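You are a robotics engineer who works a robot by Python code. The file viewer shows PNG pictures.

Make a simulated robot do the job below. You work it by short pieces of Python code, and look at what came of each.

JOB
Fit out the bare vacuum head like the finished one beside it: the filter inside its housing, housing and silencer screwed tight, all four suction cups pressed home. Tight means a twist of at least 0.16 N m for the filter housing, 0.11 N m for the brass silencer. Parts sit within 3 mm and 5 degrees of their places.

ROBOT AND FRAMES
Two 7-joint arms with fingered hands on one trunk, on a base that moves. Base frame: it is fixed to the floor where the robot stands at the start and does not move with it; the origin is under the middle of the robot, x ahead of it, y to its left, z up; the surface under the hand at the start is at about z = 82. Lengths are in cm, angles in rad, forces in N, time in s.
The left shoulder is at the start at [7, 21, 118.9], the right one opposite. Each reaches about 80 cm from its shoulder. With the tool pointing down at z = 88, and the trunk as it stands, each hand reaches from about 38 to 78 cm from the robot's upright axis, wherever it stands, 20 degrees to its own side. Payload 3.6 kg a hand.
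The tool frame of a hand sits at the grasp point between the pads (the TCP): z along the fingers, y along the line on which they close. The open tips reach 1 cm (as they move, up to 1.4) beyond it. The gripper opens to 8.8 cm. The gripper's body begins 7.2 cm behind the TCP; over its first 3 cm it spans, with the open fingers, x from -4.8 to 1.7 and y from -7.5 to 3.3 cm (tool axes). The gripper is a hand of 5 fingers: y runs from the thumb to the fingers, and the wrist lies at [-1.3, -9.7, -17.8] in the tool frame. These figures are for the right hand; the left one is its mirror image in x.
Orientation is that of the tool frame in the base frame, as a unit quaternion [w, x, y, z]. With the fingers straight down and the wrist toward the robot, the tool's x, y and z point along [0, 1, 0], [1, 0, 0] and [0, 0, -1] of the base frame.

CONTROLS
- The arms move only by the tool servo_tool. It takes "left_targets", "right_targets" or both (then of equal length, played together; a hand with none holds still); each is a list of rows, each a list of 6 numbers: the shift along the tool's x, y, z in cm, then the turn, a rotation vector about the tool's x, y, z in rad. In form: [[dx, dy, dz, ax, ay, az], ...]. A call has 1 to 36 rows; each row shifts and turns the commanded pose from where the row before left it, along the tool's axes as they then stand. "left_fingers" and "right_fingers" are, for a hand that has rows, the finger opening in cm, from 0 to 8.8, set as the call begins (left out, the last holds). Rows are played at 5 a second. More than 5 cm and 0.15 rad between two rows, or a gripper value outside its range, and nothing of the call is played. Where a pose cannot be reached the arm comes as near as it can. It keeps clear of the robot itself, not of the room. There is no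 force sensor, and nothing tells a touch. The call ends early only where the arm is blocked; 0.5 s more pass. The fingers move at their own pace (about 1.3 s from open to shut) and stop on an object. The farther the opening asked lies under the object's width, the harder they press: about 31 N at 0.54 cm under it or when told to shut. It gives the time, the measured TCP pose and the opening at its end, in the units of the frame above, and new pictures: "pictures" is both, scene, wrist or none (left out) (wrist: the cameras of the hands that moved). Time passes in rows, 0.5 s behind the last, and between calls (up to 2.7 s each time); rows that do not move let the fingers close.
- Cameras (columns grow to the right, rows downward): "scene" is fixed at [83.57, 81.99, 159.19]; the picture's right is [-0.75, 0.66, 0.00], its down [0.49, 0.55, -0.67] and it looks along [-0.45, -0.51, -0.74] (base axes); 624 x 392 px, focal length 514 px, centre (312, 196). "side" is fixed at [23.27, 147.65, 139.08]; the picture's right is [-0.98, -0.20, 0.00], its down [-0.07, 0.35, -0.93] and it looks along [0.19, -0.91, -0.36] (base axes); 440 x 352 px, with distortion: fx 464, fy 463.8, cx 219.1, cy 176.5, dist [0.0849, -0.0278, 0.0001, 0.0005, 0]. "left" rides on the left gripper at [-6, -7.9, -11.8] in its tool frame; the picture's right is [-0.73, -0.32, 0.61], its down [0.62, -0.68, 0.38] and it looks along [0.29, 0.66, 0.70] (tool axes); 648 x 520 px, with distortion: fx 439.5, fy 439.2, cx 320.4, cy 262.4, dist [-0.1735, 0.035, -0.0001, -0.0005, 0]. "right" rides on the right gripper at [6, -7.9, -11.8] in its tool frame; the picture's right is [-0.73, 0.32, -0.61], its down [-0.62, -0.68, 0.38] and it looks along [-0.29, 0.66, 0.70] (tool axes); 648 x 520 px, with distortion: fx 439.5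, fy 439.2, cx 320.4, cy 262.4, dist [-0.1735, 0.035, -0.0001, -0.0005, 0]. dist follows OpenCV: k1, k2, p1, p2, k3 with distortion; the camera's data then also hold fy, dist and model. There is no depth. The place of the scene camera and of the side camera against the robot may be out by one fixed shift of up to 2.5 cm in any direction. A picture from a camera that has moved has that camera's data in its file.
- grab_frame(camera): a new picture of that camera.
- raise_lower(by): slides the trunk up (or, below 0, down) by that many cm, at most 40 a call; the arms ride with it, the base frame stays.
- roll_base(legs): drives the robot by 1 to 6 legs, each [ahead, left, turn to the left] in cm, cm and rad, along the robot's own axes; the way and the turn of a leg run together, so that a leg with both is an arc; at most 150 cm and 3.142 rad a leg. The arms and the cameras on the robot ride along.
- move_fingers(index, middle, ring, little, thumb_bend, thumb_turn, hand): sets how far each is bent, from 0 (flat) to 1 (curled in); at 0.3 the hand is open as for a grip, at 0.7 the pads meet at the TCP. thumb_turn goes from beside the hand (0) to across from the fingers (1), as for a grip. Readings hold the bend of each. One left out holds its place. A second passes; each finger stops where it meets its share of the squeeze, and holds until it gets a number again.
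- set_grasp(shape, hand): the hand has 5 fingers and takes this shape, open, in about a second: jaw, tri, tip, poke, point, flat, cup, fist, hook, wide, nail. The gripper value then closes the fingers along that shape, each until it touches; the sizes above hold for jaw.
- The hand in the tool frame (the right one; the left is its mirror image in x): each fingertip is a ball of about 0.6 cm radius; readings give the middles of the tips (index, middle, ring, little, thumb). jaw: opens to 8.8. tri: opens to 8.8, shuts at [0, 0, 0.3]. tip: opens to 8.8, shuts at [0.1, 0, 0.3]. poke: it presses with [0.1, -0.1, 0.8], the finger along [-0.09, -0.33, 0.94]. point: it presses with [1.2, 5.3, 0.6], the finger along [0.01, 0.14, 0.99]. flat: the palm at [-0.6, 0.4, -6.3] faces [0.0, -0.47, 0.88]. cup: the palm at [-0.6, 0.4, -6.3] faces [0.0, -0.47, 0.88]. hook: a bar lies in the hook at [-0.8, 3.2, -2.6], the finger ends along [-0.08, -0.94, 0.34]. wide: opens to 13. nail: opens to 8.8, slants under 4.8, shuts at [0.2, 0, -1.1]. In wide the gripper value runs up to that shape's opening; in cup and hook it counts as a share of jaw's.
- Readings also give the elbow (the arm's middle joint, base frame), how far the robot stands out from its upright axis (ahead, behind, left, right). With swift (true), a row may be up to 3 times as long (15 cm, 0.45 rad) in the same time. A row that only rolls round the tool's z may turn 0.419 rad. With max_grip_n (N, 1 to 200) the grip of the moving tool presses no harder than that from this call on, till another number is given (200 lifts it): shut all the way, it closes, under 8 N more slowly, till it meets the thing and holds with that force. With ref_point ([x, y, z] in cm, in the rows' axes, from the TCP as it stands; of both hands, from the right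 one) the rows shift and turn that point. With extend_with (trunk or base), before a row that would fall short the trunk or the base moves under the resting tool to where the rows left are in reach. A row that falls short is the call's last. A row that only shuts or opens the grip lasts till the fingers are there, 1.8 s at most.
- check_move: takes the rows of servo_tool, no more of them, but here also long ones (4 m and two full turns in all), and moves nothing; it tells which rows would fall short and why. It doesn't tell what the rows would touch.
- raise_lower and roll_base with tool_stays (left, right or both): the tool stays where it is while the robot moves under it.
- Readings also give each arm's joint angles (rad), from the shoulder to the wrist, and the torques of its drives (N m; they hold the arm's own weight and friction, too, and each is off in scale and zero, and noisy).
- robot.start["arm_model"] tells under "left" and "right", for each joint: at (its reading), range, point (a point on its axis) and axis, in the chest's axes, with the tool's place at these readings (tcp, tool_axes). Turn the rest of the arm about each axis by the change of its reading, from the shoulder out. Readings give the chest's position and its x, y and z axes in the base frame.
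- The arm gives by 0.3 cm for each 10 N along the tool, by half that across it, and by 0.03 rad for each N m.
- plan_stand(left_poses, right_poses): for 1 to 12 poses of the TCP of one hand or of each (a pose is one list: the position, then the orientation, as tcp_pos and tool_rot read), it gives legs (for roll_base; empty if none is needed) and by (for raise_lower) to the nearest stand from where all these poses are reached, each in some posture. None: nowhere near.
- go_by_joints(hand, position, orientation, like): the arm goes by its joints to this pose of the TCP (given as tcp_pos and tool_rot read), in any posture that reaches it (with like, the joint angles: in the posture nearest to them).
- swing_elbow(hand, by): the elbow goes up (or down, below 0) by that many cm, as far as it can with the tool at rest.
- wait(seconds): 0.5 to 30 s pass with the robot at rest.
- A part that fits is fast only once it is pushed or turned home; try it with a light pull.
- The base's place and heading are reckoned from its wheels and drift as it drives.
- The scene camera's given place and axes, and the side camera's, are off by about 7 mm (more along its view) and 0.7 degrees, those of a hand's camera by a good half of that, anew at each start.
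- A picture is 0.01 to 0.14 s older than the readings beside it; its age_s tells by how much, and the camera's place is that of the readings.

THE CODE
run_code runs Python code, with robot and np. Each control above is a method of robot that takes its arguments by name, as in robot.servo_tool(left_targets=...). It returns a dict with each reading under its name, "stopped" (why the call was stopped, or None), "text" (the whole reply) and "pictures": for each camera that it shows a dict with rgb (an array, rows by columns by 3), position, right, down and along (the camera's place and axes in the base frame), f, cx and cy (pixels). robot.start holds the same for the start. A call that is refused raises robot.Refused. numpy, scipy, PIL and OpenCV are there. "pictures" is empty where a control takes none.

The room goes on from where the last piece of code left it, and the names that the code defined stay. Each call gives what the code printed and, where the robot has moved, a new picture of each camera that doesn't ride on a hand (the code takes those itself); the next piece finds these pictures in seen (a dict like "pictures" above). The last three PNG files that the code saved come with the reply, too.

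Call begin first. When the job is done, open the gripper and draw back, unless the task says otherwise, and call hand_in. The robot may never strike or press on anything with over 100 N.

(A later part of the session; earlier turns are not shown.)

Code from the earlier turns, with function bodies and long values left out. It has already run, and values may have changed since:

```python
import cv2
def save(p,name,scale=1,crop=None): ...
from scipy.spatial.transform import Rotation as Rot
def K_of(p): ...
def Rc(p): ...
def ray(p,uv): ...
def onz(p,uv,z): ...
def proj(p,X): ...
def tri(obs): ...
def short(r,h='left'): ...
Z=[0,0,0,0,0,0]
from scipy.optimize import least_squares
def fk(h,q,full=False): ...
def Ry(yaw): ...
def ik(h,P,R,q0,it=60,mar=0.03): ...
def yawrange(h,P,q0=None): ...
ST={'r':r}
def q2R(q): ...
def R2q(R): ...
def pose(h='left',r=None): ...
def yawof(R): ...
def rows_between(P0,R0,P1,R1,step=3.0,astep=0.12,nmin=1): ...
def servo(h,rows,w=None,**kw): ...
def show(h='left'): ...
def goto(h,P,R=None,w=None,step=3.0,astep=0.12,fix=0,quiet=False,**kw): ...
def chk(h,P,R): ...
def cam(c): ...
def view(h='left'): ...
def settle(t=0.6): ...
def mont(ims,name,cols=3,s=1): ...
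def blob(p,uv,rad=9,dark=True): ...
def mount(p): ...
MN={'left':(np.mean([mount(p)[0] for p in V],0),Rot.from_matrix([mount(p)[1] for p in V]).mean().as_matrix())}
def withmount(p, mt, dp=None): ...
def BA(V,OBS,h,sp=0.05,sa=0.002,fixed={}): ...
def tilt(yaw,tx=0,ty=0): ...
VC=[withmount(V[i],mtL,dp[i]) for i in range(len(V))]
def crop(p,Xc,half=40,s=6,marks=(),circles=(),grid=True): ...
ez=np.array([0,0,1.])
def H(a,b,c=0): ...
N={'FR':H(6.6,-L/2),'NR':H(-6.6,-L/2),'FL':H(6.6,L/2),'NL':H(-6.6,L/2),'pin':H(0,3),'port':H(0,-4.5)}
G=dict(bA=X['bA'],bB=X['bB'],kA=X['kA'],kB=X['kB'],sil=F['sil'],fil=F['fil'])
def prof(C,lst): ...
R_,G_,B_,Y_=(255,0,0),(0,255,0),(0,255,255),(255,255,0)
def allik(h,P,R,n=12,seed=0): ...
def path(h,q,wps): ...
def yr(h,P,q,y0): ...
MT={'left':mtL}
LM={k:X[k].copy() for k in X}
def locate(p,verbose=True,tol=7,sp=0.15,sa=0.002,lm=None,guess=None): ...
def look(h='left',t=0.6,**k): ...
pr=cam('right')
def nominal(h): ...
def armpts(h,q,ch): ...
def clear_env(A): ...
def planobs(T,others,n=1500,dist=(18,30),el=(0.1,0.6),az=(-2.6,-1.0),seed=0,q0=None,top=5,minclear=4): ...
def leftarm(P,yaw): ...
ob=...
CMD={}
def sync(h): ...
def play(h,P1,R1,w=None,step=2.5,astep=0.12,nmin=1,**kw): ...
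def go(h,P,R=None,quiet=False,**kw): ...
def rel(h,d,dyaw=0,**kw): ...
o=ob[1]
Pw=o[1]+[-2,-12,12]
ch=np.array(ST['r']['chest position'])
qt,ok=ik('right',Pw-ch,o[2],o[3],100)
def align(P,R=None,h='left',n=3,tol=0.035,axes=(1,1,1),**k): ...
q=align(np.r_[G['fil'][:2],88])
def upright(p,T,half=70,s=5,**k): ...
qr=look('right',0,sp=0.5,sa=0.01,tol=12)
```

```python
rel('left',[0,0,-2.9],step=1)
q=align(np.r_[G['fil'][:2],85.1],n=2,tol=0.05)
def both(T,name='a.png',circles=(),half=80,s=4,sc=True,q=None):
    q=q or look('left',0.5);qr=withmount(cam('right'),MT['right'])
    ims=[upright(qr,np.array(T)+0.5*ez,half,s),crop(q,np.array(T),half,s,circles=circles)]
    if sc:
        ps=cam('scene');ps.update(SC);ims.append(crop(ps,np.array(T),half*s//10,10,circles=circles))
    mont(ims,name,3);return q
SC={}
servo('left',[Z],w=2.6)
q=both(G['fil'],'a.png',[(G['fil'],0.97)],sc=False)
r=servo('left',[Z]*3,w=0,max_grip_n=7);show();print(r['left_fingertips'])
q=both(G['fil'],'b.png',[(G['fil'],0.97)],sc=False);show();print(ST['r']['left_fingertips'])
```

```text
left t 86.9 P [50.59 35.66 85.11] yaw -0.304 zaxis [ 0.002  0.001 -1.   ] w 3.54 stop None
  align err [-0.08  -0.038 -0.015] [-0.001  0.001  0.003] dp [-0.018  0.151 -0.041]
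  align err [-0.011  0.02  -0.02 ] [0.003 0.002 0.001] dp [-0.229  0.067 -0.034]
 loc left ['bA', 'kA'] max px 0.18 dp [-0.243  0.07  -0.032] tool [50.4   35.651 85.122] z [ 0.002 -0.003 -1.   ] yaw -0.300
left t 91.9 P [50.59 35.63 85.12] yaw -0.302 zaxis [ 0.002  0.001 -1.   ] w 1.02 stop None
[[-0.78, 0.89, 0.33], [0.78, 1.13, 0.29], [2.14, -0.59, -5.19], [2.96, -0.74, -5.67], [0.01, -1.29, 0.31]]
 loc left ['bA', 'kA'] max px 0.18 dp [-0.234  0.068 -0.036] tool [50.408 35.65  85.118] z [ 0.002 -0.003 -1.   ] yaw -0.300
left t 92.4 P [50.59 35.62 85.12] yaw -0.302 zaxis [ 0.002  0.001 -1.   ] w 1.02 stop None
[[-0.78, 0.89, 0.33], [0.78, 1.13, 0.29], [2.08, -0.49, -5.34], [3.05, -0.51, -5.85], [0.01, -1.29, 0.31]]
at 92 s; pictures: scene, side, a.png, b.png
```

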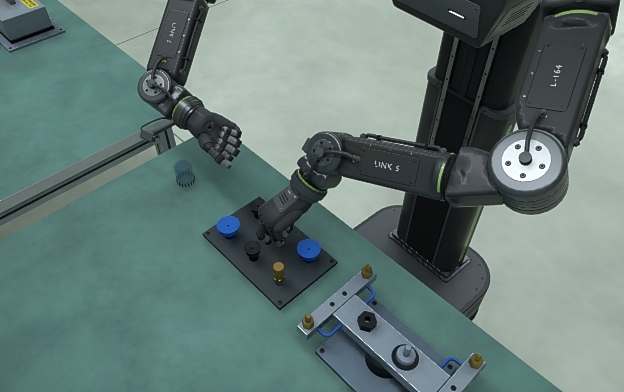

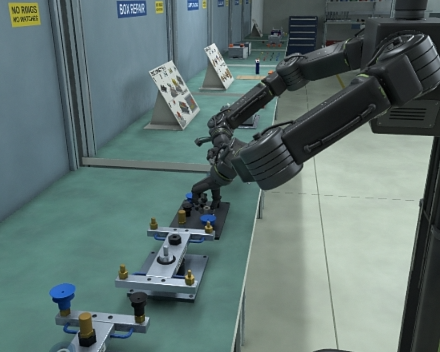

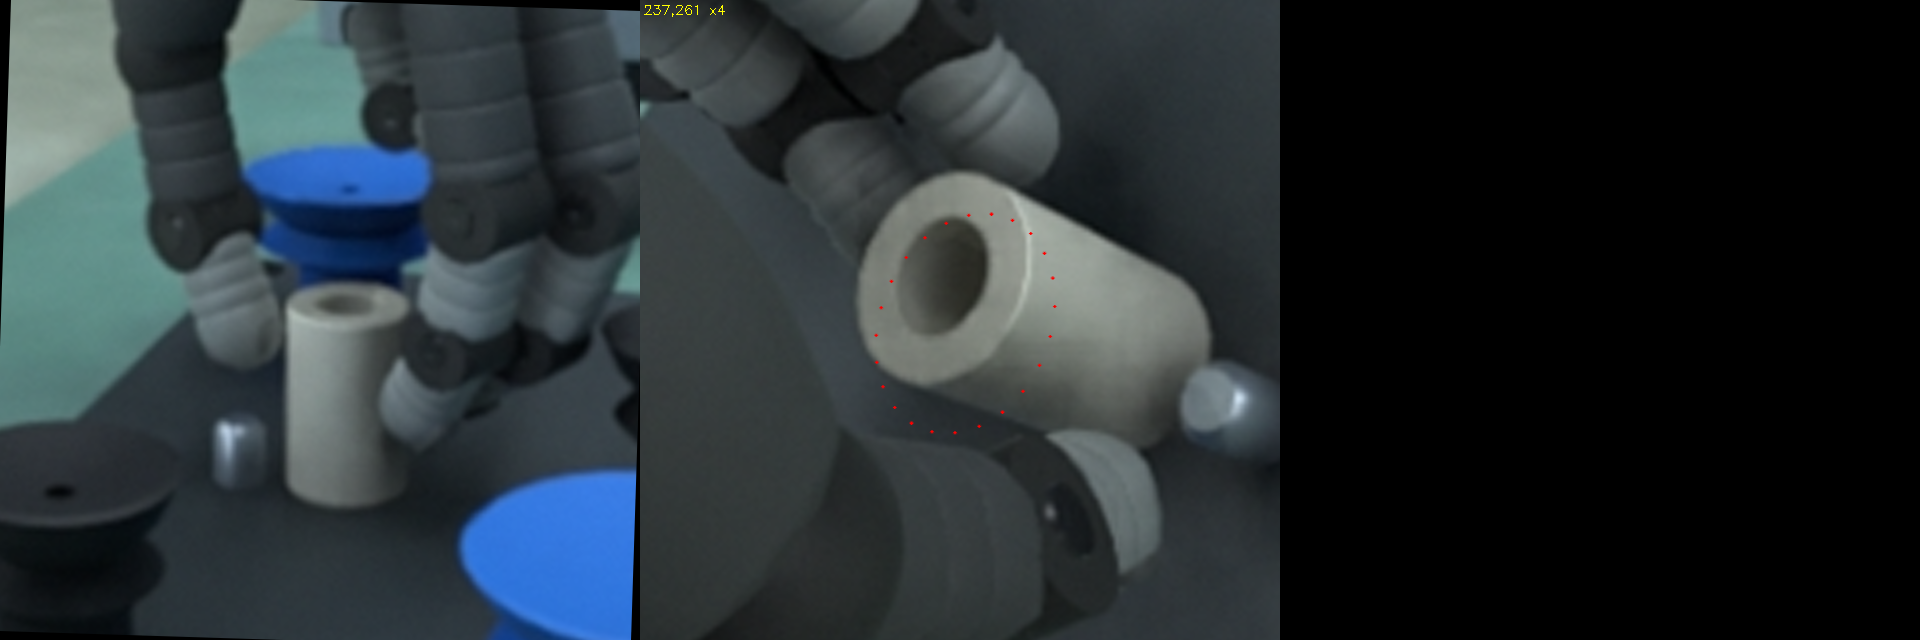

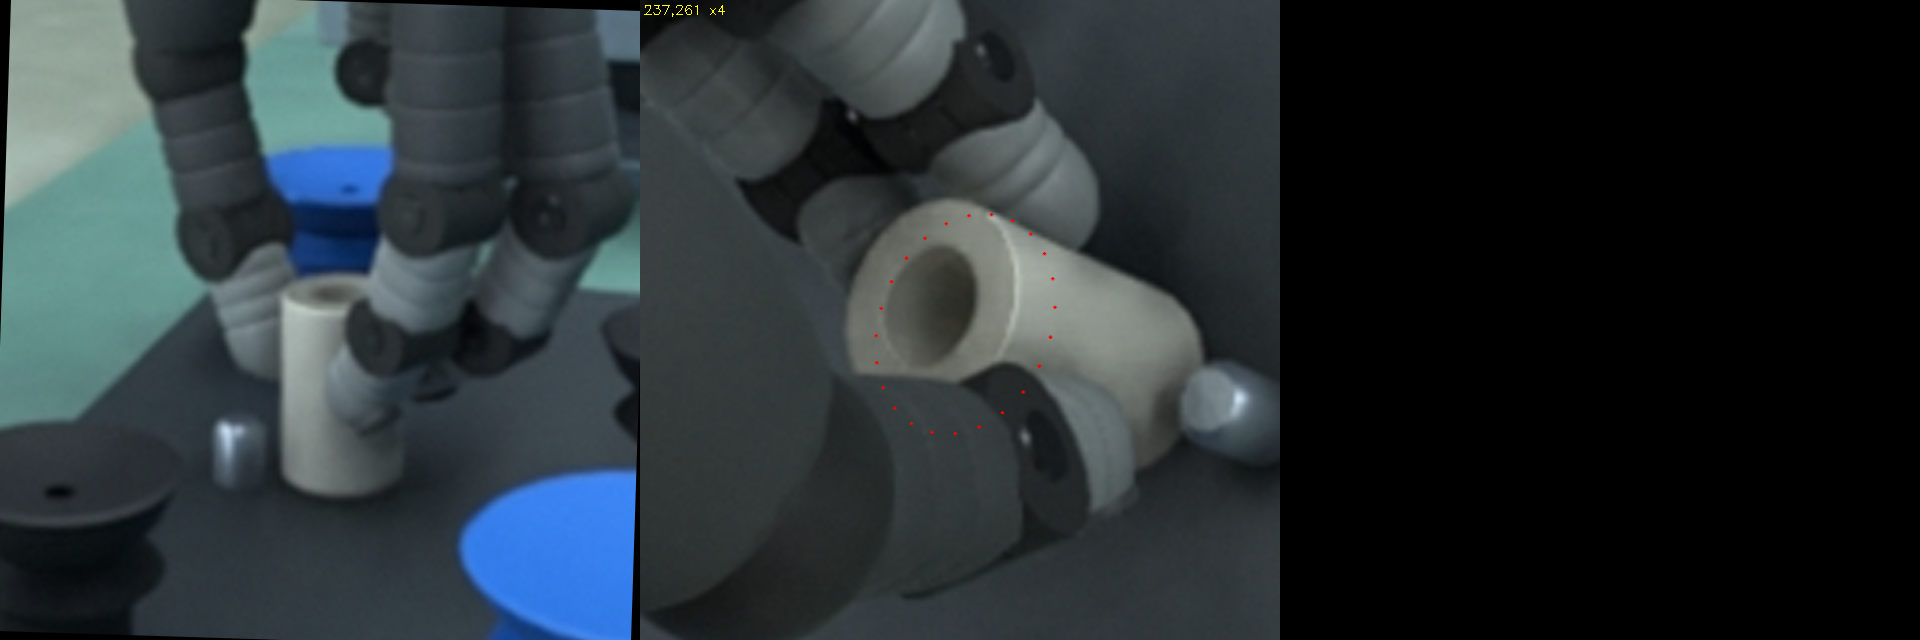

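```python
rel('left',[0,0,3],step=0.8)
q=look();pR=cam('right');qr=withmount(pR,MT['right']);print(ST['r']['left_fingertips'],ST['r']['left_width'])
def inhand(q,t,rv=(0,0,0)):
    P,R=q['tool'];Ro=R@Rot.from_rotvec(rv).as_matrix();return P+R@np.array(t,float),Ro   # object z points down like the tool
def circs(q,t,rv,lst):
    C,Ro=inhand(q,t,rv);return [(C+Ro[:,2]*d,r,col,Ro) for d,r,col in lst]
FIL=[(0,0.97,R_),(0,0.54,G_),(2.98,0.97,Y_)]
cc=circs(q,(0.1,0.1,-0.6),(0,0,0),FIL)
T=cc[0][0]-1.5*ez
mont([crop(q,T,70,6,circles=cc),crop(qr,T,70,6,circles=cc)],'a.png',2)
im=np.array(pR['rgb']).copy()
for n in LM:
    u=proj(qr,LM[n]);cv2.circle(im,(int(u[0]),int(u[1])),1,(255,0,0),-1)
save(im,'b.png',3,(0,0,400,330))
```

```text
left t 93.6 P [50.3  35.53 88.14] yaw -0.302 zaxis [ 0.002  0.001 -1.   ] w 1.02 stop None
 loc left ['bA', 'bB', 'kA'] max px 0.60 dp [-0.133  0.052  0.137] tool [50.297 35.648 88.138] z [ 0.002 -0.    -1.   ] yaw -0.303
[[-0.78, 0.89, 0.33], [0.78, 1.13, 0.29], [2.16, -0.51, -5.46], [3.05, -0.51, -5.85], [0.01, -1.29, 0.31]] 1.02
at 94 s; pictures: scene, side, a.png, b.png
```

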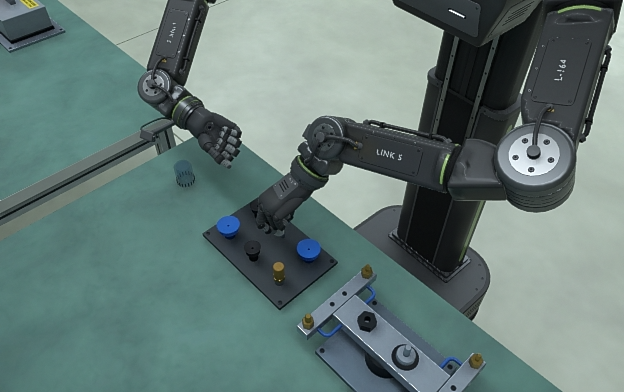

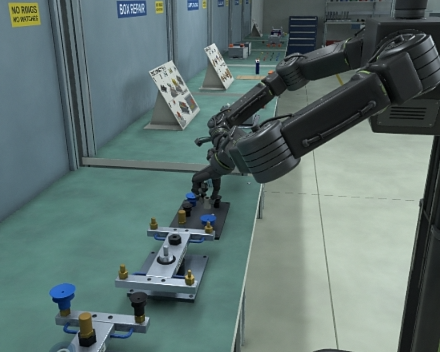

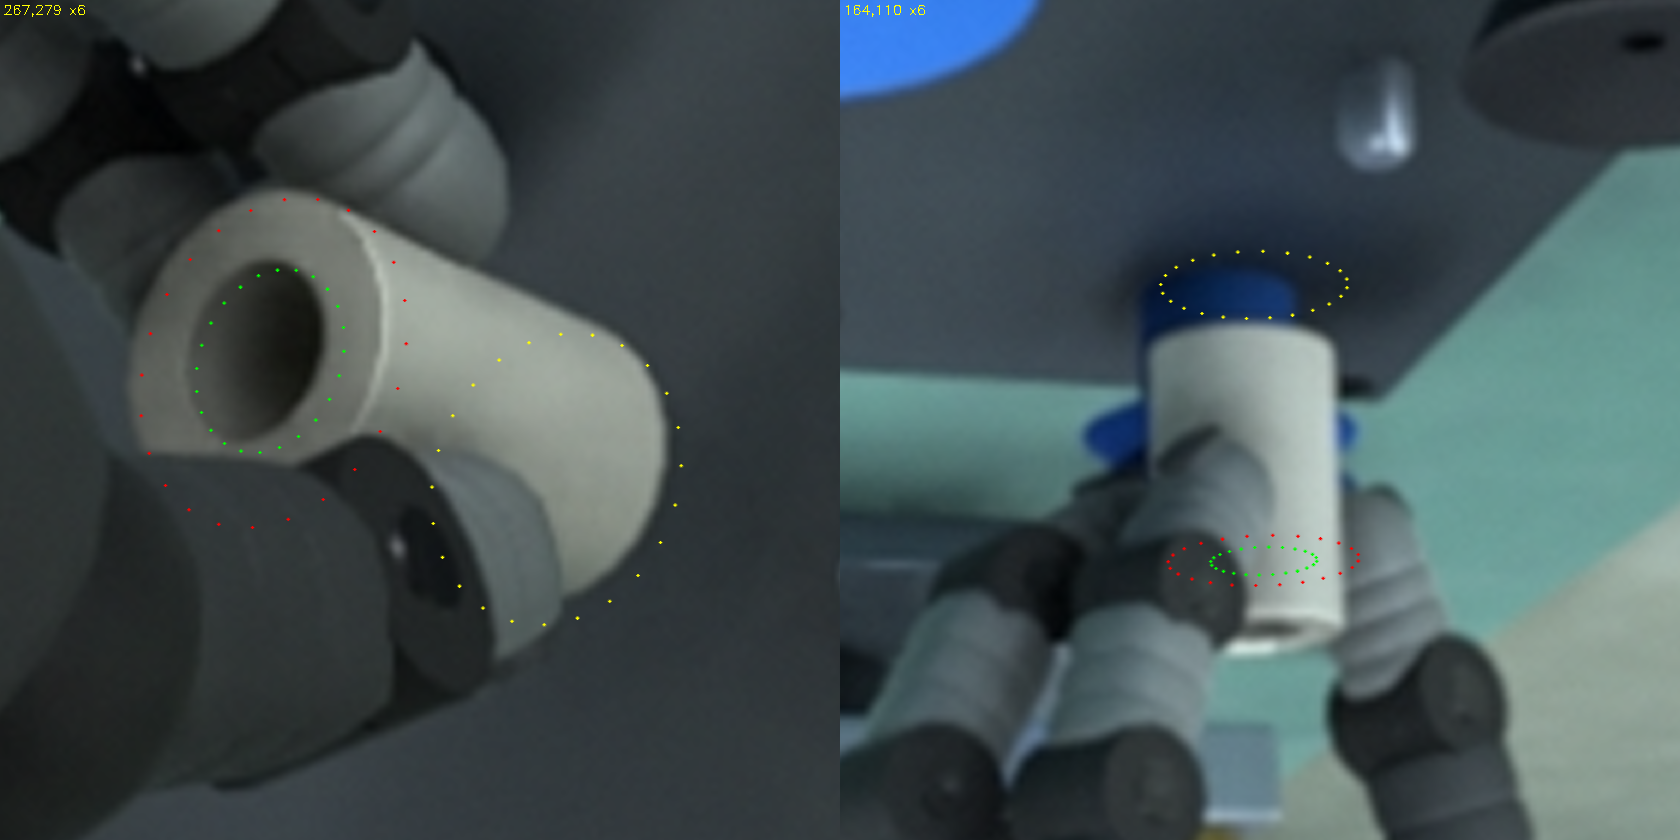

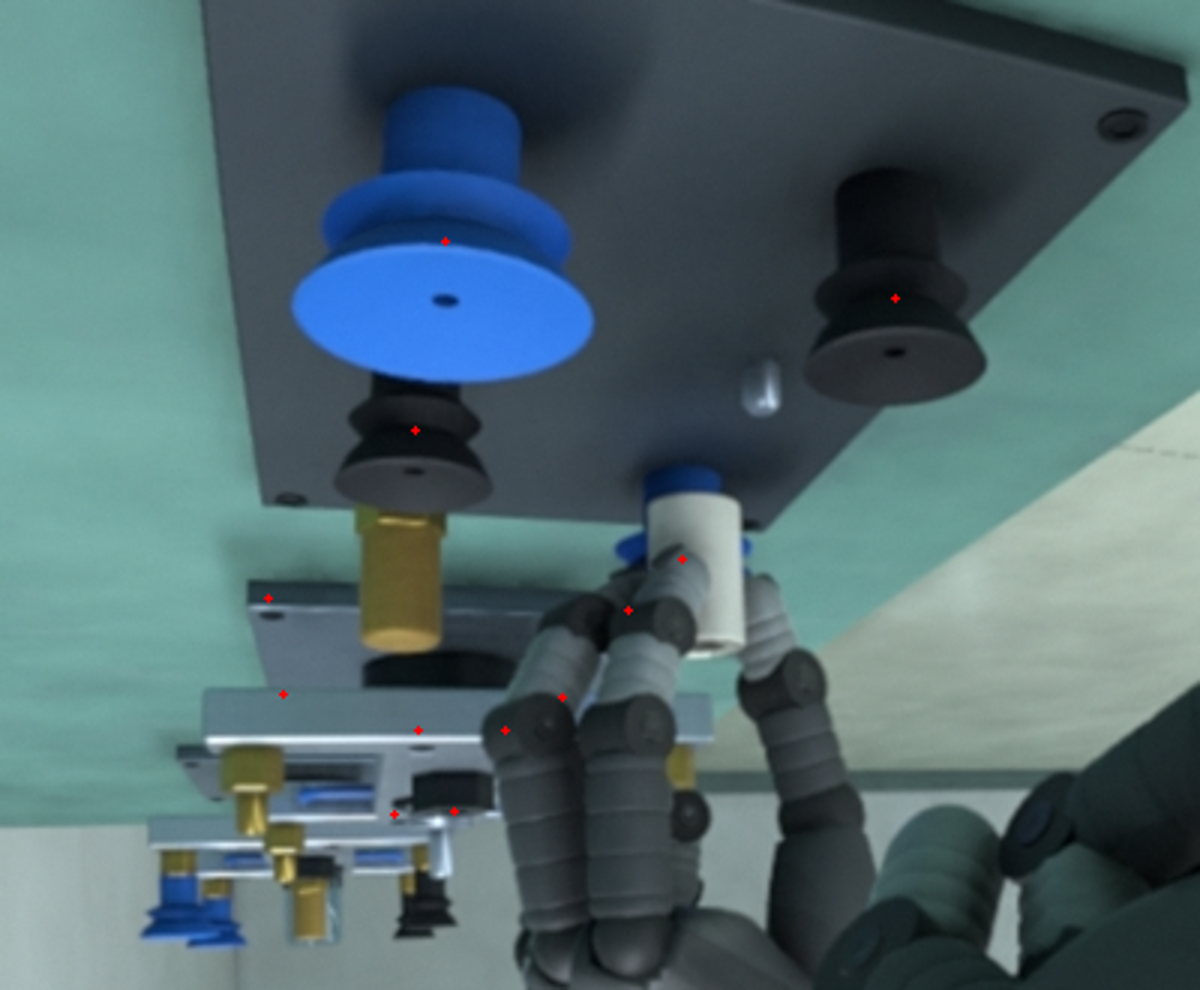

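```python
from scipy.ndimage import map_coordinates, gaussian_filter
def pnp(p,obs,mt,sp=1.0,sa=0.02):
    def res(x): return np.r_[np.concatenate([(proj(withmount(p,mt,x),Xn)-b)/0.3 for Xn,b in obs]),x[:3]/sp,x[3:]/sa]
    s=least_squares(res,np.zeros(6));print('pnp',s.x,'res',np.round(s.fun[:-6]*.3,2));q=withmount(p,mt,s.x);q['dp']=s.x;return q
cl=dict(bA=(148,99.7),kA=(297.7,117),kB=(137.8,156.7),h1=(140.4,248.9),b1=(90,205))
qr=pnp(pR,[(LM[n],np.array(uv)) for n,uv in cl.items()],MN['right'])
P_,R_m=withmount(pR,MN['right'])['tool']
MT['right']=(R_m.T@(qr['position']-P_),Rc(qr)@R_m);print(MT['right'][0])
def curve_pts(p,C,Ro,spec):
    # spec: ('c',d,r,side) circle, side: 0 all, +1 arc toward camera, -1 arc away ; ('l',d0,d1,r0,r1) side lines
    ax=Ro[:,2];v=np.array(p['position'])-C;v=v-ax*(v@ax);dist=np.linalg.norm(v);e1=v/dist;e2=np.cross(ax,e1)
    if spec[0]=='c':
        _,d,rr,side=spec
        th={0:np.linspace(0,2*np.pi,41)[:-1],1:np.linspace(-1.35,1.35,17),-1:np.linspace(np.pi-1.5,np.pi+1.5,17)}[side]
        P=C+ax*d+rr*(np.outer(np.cos(th),e1)+np.outer(np.sin(th),e2));Tn=np.outer(-np.sin(th),e1)+np.outer(np.cos(th),e2)
    else:
        _,d0,d1,rr=spec;a=np.arccos(min(1,rr/dist));P=[]
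        for sg in(-1,1):
            for d in np.linspace(d0,d1,10):P.append(C+ax*d+rr*(np.cos(a)*e1+sg*np.sin(a)*e2))
        P=np.array(P);Tn=np.tile(ax,(len(P),1))
    return P,Tn
def fitobj(views,x0,frame,search=(4,2.5,1.5),thr=6,prior=(0.5,0.5,0.5,0.15,0.15),show_=None,half=60,s=6,mid=1.5):
    # views: list of (picture, specs, frame or None); x = position (3) and tilt (2) in frame (P,R)
    x0=np.array(x0,float);x=x0.copy()
    def obj(x,fr):
        P,R=fr or frame;return P+R@x[:3],R@Rot.from_rotvec([x[3],x[4],0]).as_matrix()
    for sr in search:
        meas=[]
        for p,specs,fr in views:
            img=np.asarray(p['rgb']).astype(float);C,Ro=obj(x,fr)
            for sp_ in specs:
                P,Tn=curve_pts(p,C,Ro,sp_);uv=proj(p,P);tn=proj(p,P+0.01*Tn)-uv;tn/=np.linalg.norm(tn,axis=1)[:,None];nr=np.c_[-tn[:,1],tn[:,0]]
                ts=np.arange(-sr-0.75,sr+0.76,0.25);pr_=0
                for o_ in(-1,0,1):
                    S=uv[:,None,:]+o_*tn[:,None,:]+ts[None,:,None]*nr[:,None,:]
                    pr_=pr_+np.stack([map_coordinates(img[:,:,c],[S[...,1],S[...,0]],order=1) for c in range(3)],-1)/3
                g=np.linalg.norm(pr_[:,6:]-pr_[:,:-6],axis=2)/np.sqrt(3);tt=ts[3:-3];k=g.argmax(1);ok=(g.max(1)>thr)&(k>0)&(k<len(tt)-1)
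                off=np.array([np.sum(tt[max(0,kk-3):kk+4]*g[i,max(0,kk-3):kk+4]**4)/np.sum(g[i,max(0,kk-3):kk+4]**4+1e-9) for i,kk in enumerate(k)])
                meas.append((p,sp_,fr,uv+off[:,None]*nr,nr,ok))
        def res(x):
            out=[]
            for p,sp_,fr,m,nr,ok in meas:
                C,Ro=obj(x,fr);out.append((((proj(p,curve_pts(p,C,Ro,sp_)[0])-m)*nr).sum(1))[ok]/0.4)
            return np.r_[np.concatenate(out),(x-x0)/prior]
        so=least_squares(res,x,loss='cauchy');x=so.x
    print(' fit',x,'n',len(so.fun)-5,'inl',(np.abs(so.fun[:-5])<2).sum(),'med px %.2f'%(0.4*np.median(np.abs(so.fun[:-5]))))
    if show_:
        ims=[]
        for p,specs,fr in views:
            C,Ro=obj(x,fr);T=C+Ro[:,2]*mid;hf=half if p['cam'] in('left','right') else half//3;sc=s if p['cam'] in('left','right') else s*3
            im=crop(p,T,hf,sc);c=np.round(proj(p,T))-hf
            for sp_ in specs:
                for a in (proj(p,curve_pts(p,C,Ro,sp_)[0])-c)*sc: cv2.circle(im,(int(round(a[0]*4)),int(round(a[1]*4))),5,(255,0,0),-1,cv2.LINE_AA,2)
            ims.append(im)
        mont(ims,show_,3)
    return x
FILs=[('c',0,0.97,0),('c',0,0.54,0),('c',2.98,0.97,1),('l',0.1,2.9,0.97)]
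xf=fitobj([(q,FILs,None),(qr,FILs,None)],[0.1,0.1,-0.7,0,0],q['tool'],show_='a.png',half=66)
```

```text
pnp [-0.006 -0.383 -0.872  0.013 -0.002 -0.003] res [-0.2   0.09 -0.02 -0.29  0.49  0.23 -0.53  0.32  0.25 -0.37]
[  6.544  -7.142 -12.448]
 fit [ 0.211  0.269 -0.54   0.021 -0.027] n 168 inl 142 med px 0.29
at 94 s; pictures: none, as the robot has not moved
```

View /workdir/runs/start0/a.png

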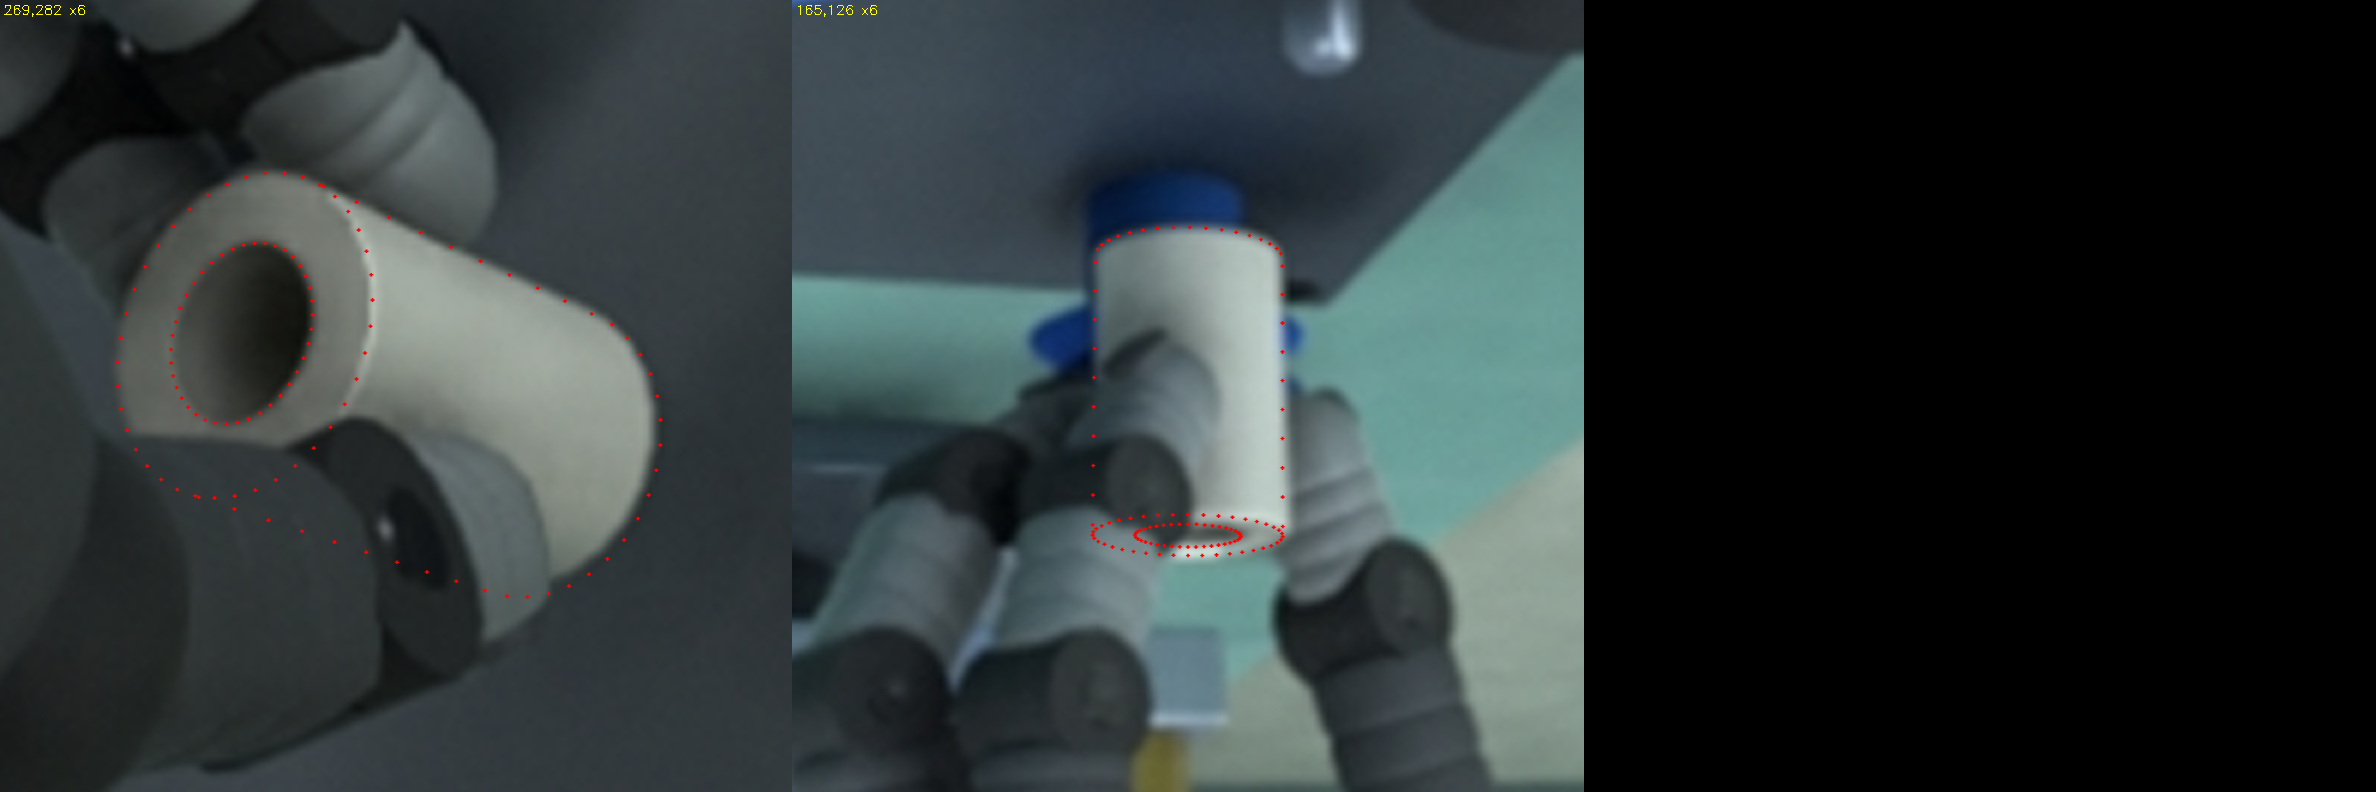

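```python
go('right',CMD['right'][0]+[0,-3,4])
rel('left',[0,0,10],step=2)
print(chk('left',np.r_[N['pin'][:2],98],-0.3))
go('left',np.r_[N['pin'][:2],98],-0.3,step=2.5)
go('left',np.r_[N['pin'][:2],95],-0.3,step=1.5)
q=look();save(q,'a.png',2);show();print(ST['r']['left_joint angles'])
ob=planobs([52.3,64,91],[leftarm([52.2,67,92],-0.3),leftarm([52.5,59.7,92],-0.3),leftarm([52.5,59.7,92],0.5)],el=(0.1,0.4),az=(-2.2,-1.3),dist=(20,32),n=5000)
```

```text
right t 95.0 P [ 51.49  20.97 100.7 ] yaw 2.656 zaxis [0.195 0.948 0.251] w 0.02 stop None
left t 96.5 P [50.19 35.53 98.18] yaw -0.302 zaxis [ 0.002  0.001 -1.   ] w 1.0 stop None
every row is in reach
left fingertips at the last pose, as now bent (base frame): [[53.0, 66.3, 97.4], [53.6, 67.7, 97.5], [52.5, 69.4, 103.3], [52.7, 70.4, 103.7], [51.0, 67.5, 97.5]]
left t 99.7 P [52.13 67.12 97.94] yaw -0.302 zaxis [ 0.001 -0.002 -1.   ] w 0.01 stop None
left t 101.6 P [52.32 66.98 94.93] yaw -0.302 zaxis [ 0.002  0.001 -1.   ] w 0.01 stop None
 loc left ['b1', 'b3', 'h1', 'h2', 'h3'] max px 0.12 dp [0.028 0.023 0.036] tool [52.321 66.979 95.066] z [ 0.002 -0.002 -1.   ] yaw -0.303
left t 102.2 P [52.32 66.96 94.93] yaw -0.302 zaxis [ 0.002  0.001 -1.   ] w 0.01 stop None
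[1.227, 1.272, -1.593, 1.77, 1.166, -0.623, 0.363]
P [36.421 52.805 94.836] z [0.19  0.814 0.55 ] q [ 0.48  0.26 -1.39  1.56 -0.28  0.12 -2.31] uv [110. 117.] d,e,a [29.49  0.12 -2.03] clear [4.7 7.1] C [39.366 37.746 94.616]
P [37.482 53.551 91.491] z [0.602 0.785 0.147] q [ 0.93  0.09 -1.95  1.72 -0.27 -0.84 -1.57] uv [103. 328.] d,e,a [30.64  0.19 -2.18] clear [4.1 7.7] C [35.003 39.394 96.87 ]
P [35.343 52.161 95.729] z [0.233 0.857 0.459] q [ 0.58  0.32 -1.51  1.72 -0.36 -0.11 -2.12] uv [ 99. 130.] d,e,a [31.17  0.19 -2.06] clear [6.  7.4] C [37.8   37.062 96.945]
P [61.991 44.344 95.443] z [ 0.382  0.65  -0.657] q [ 1.26  0.08 -2.05  0.75  0.73  0.71  0.48] uv [ 95. 114.] d,e,a [31.98  0.16 -1.57] clear [4.1 9.5] C [52.346 32.421 96.02 ]
P [58.062 47.177 98.422] z [ 0.298  0.761 -0.577] q [ 1.29  0.07 -2.05  0.81  0.66  0.85  0.44] uv [104. 235.] d,e,a [31.09  0.21 -1.61] clear [4.5 4.5] C [51.016 33.586 97.34 ]
at 102 s; pictures: scene, side, a.png
```

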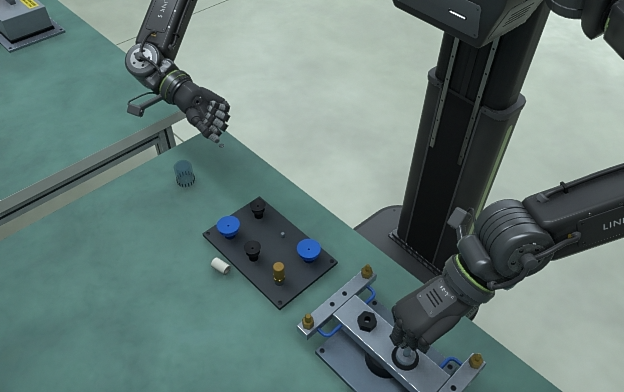

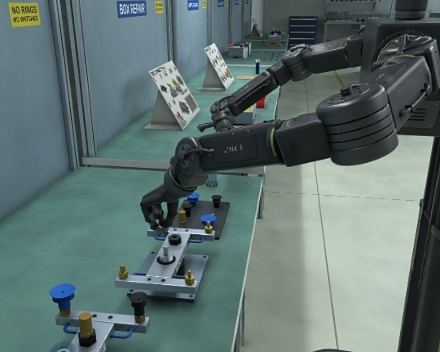

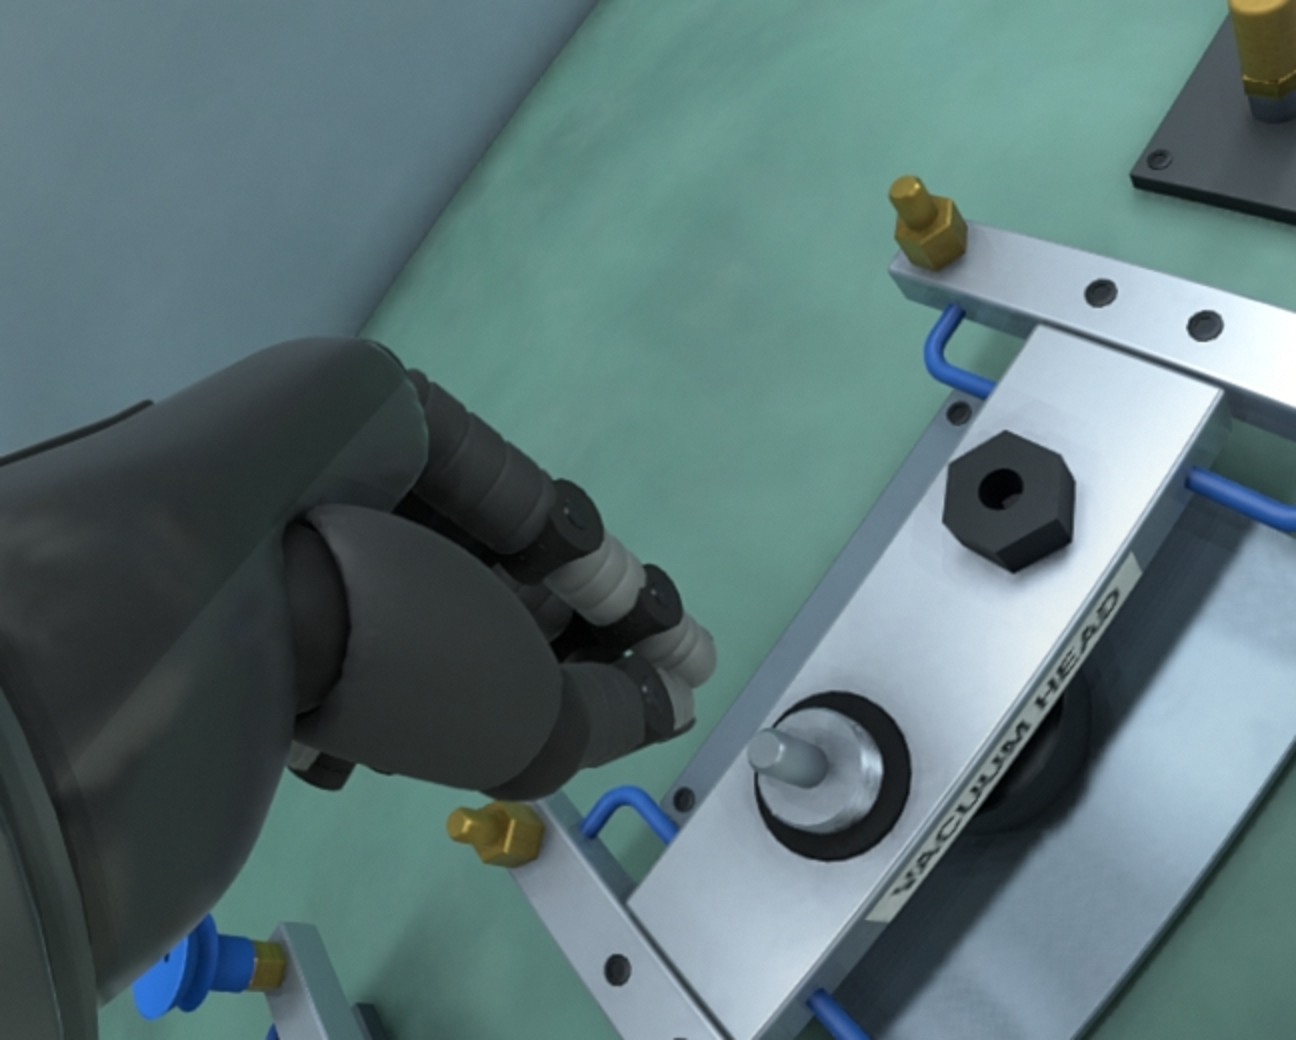

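```python
go('right',[48,10,108])
rel('left',[0,0,5])
ST['r']=robot.set_grasp(shape='tip',hand='left')
go('left',[56,42,100],-0.5,w=6)
q1=look();save(q1,'a.png',2)
go('left',[58,35,95],-0.3)
q2=look();save(q2,'b.png',2);print(ST['r']['left_joint angles'])
```

```text
right t 104.7 P [ 47.86   9.85 107.88] yaw 2.656 zaxis [0.195 0.949 0.249] w 0.02 stop None
left t 105.7 P [52.25 67.   99.9 ] yaw -0.302 zaxis [ 0.002  0.001 -1.   ] w 0.01 stop None
left t 110.5 P [56.2  42.17 99.98] yaw -0.503 zaxis [ 0.    -0.004 -1.   ] w 6.15 stop None
 loc left ['bA', 'bB', 'kB'] max px 0.81 dp [-0.055 -0.054  0.013] tool [56.201 42.132 99.938] z [ 0.    -0.005 -1.   ] yaw -0.503
left t 112.5 P [58.05 34.95 94.85] yaw -0.305 zaxis [-0.    -0.003 -1.   ] w 6.15 stop None
 loc left ['bA', 'kB'] max px 0.25 dp [-0.095 -0.05  -0.029] tool [58.041 35.021 94.842] z [ 0.003 -0.004 -1.   ] yaw -0.301
[1.204, 0.435, -1.524, 1.559, 0.702, -1.049, 0.998]
at 113 s; pictures: scene, side, a.png, b.png
```

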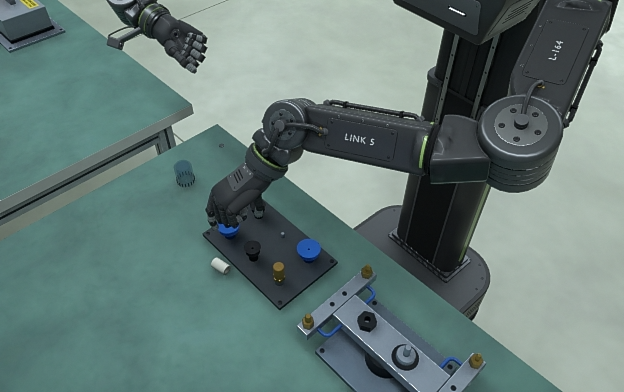

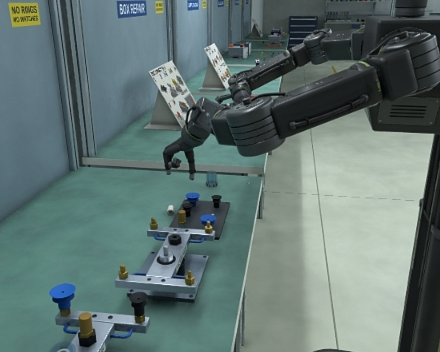

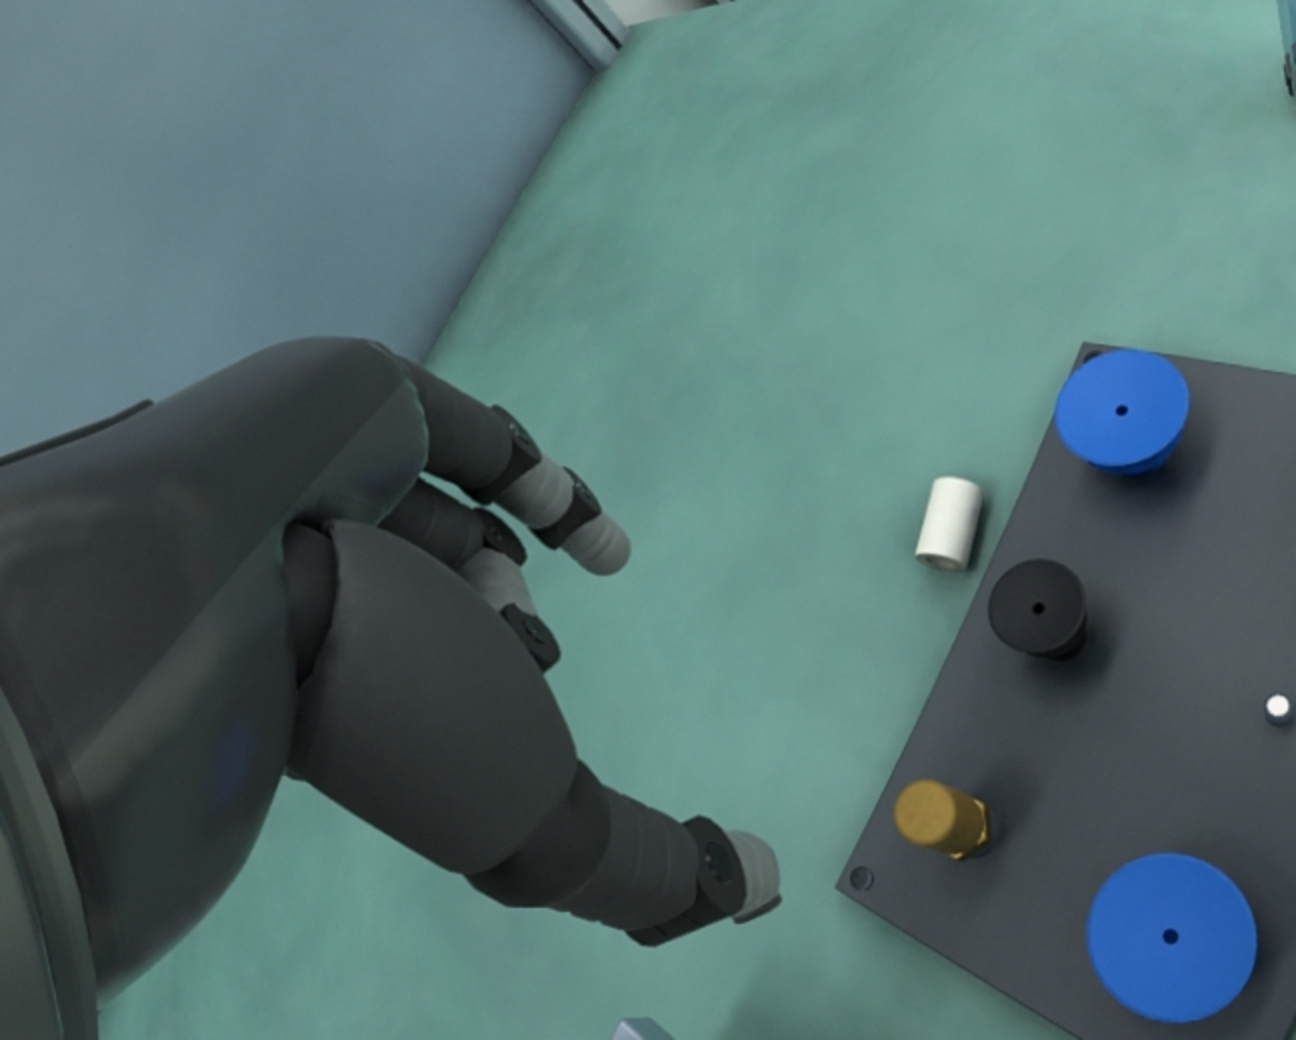

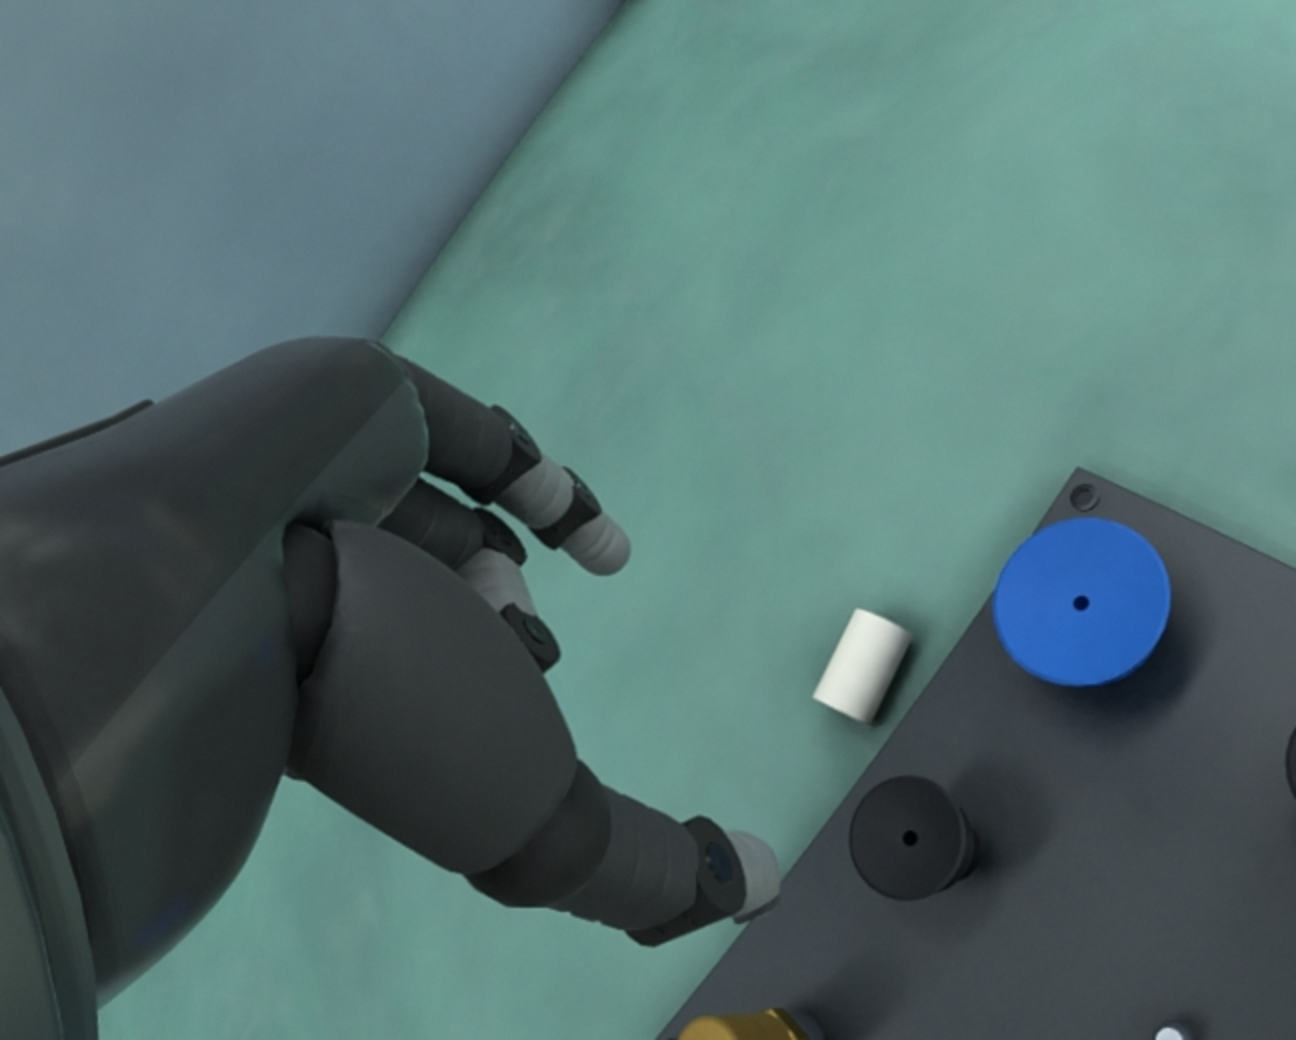

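```python
def mont(ims,name,cols=3,s=1):
    ims=[np.asarray(i['rgb'] if isinstance(i,dict) else i) for i in ims];cols=min(cols,len(ims))
    h=max(i.shape[0] for i in ims);w=max(i.shape[1] for i in ims);rows=-(-len(ims)//cols)
    M=np.zeros((rows*h,cols*w,3),np.uint8)
    for k,i in enumerate(ims): M[k//cols*h:k//cols*h+i.shape[0],k%cols*w:k%cols*w+i.shape[1]]=i
    save(M,name,min(s,1900/M.shape[1],1900/M.shape[0]))
a=onz(q2,(441,309),82.97);b=onz(q2,(420,355),82.97);print(a,b)
def lying(C,az): # frame with z along the axis
    z=np.array([np.cos(az),np.sin(az),0]);x=np.cross(ez,z);return np.array(C,float),np.c_[x,np.cross(z,x),z]
az=np.arctan2(*(b-a)[[1,0]]);fr=lying(a,az)
LY=[('c',0,0.97,1),('c',2.98,0.97,1),('l',0.1,2.9,0.97)]
x=fitobj([(q1,LY,None),(q2,LY,None)],[0,0,0,0,0],fr,show_='a.png',half=50)
C=fr[0]+fr[1]@x[:3];A=(fr[1]@Rot.from_rotvec([x[3],x[4],0]).as_matrix())[:,2];FC=C+A*1.49;FA=A;print('centre',FC,'axis',A)
TC=[tri([(q1,(417.5,443.5)),(VC[8],(362,408)),(VC[9],(422,300.5))]),tri([(q1,(541,171)),(q2,(538.5,233))])];print(TC)
for w in (4,3.2,2.7,2.3,1.9,1.5,1.1,0.7,3.2):
    r=servo('left',[Z],w=w);a=np.array(r['left_fingertips']);t=r['time_s'];r=settle(0.5);b=np.array(r['left_fingertips']);print(w,t,r['left_width'],a[0],a[4],b[0],b[4],b[1])
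```

```text
[62.145 31.607 82.97 ] [61.321 34.547 82.97 ]
 fit [-0.036 -0.193  0.068  0.022 -0.035] n 102 inl 101 med px 0.24
centre [61.811 33.13  82.744] axis [-0.236  0.972 -0.022]
[(array([59.131, 46.515, 82.506]), [array([ 0.4, -0.1]), array([-0.7,  0.2]), array([0.2, 0.2])]), (array([60.333, 24.524, 82.385]), [array([-0.1, -0. ]), array([0.1, 0.1])])]
4 114.9 3.87 [0.03 2.44 0.33] [-0.05 -2.77  0.26] [0.03 2.44 0.33] [-0.05 -2.77  0.26] [ 0.63 -0.19 -3.89]
3.2 116.5 3.31 [-0.02  2.25  0.29] [ 0.08 -2.27  0.2 ] [-0.02  2.25  0.29] [ 0.08 -2.27  0.2 ] [ 0.63 -0.19 -3.89]
2.7 118.0 2.53 [0.   2.02 0.37] [-0.07 -2.02  0.27] [0.   2.02 0.37] [-0.07 -2.02  0.27] [ 0.69 -0.3  -3.94]
2.3 119.4 2.14 [-0.09  1.73  0.38] [-0.06 -1.72  0.2 ] [-0.09  1.73  0.38] [ 0.03 -1.73  0.31] [ 0.69 -0.3  -3.94]
1.9 120.7 2.02 [-0.13  1.32  0.33] [ 0.09 -1.32  0.23] [0.01 1.46 0.29] [ 0.   -1.6   0.18] [ 0.69 -0.3  -3.94]
1.5 122.1 1.18 [-0.04  1.34  0.48] [ 0.04 -1.42  0.31] [-0.04  1.34  0.48] [ 0.04 -1.42  0.31] [ 0.68 -0.2  -3.81]
1.1 123.1 0.85 [-0.11  1.12  0.44] [ 0.   -1.21  0.32] [0.01 1.09 0.37] [ 0.   -1.21  0.32] [ 0.68 -0.2  -3.81]
0.7 124.0 0.5 [-0.07  0.98  0.35] [ 0.   -1.14  0.33] [-0.08  0.96  0.39] [-0.04 -0.95  0.35] [ 0.68 -0.2  -3.81]
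3.2 125.4 2.87 [-0.05  2.19  0.48] [-0.02 -2.18  0.27] [-0.05  2.19  0.48] [-0.02 -2.18  0.27] [ 0.68 -0.2  -3.81]
at 126 s; pictures: scene, side, a.png
```

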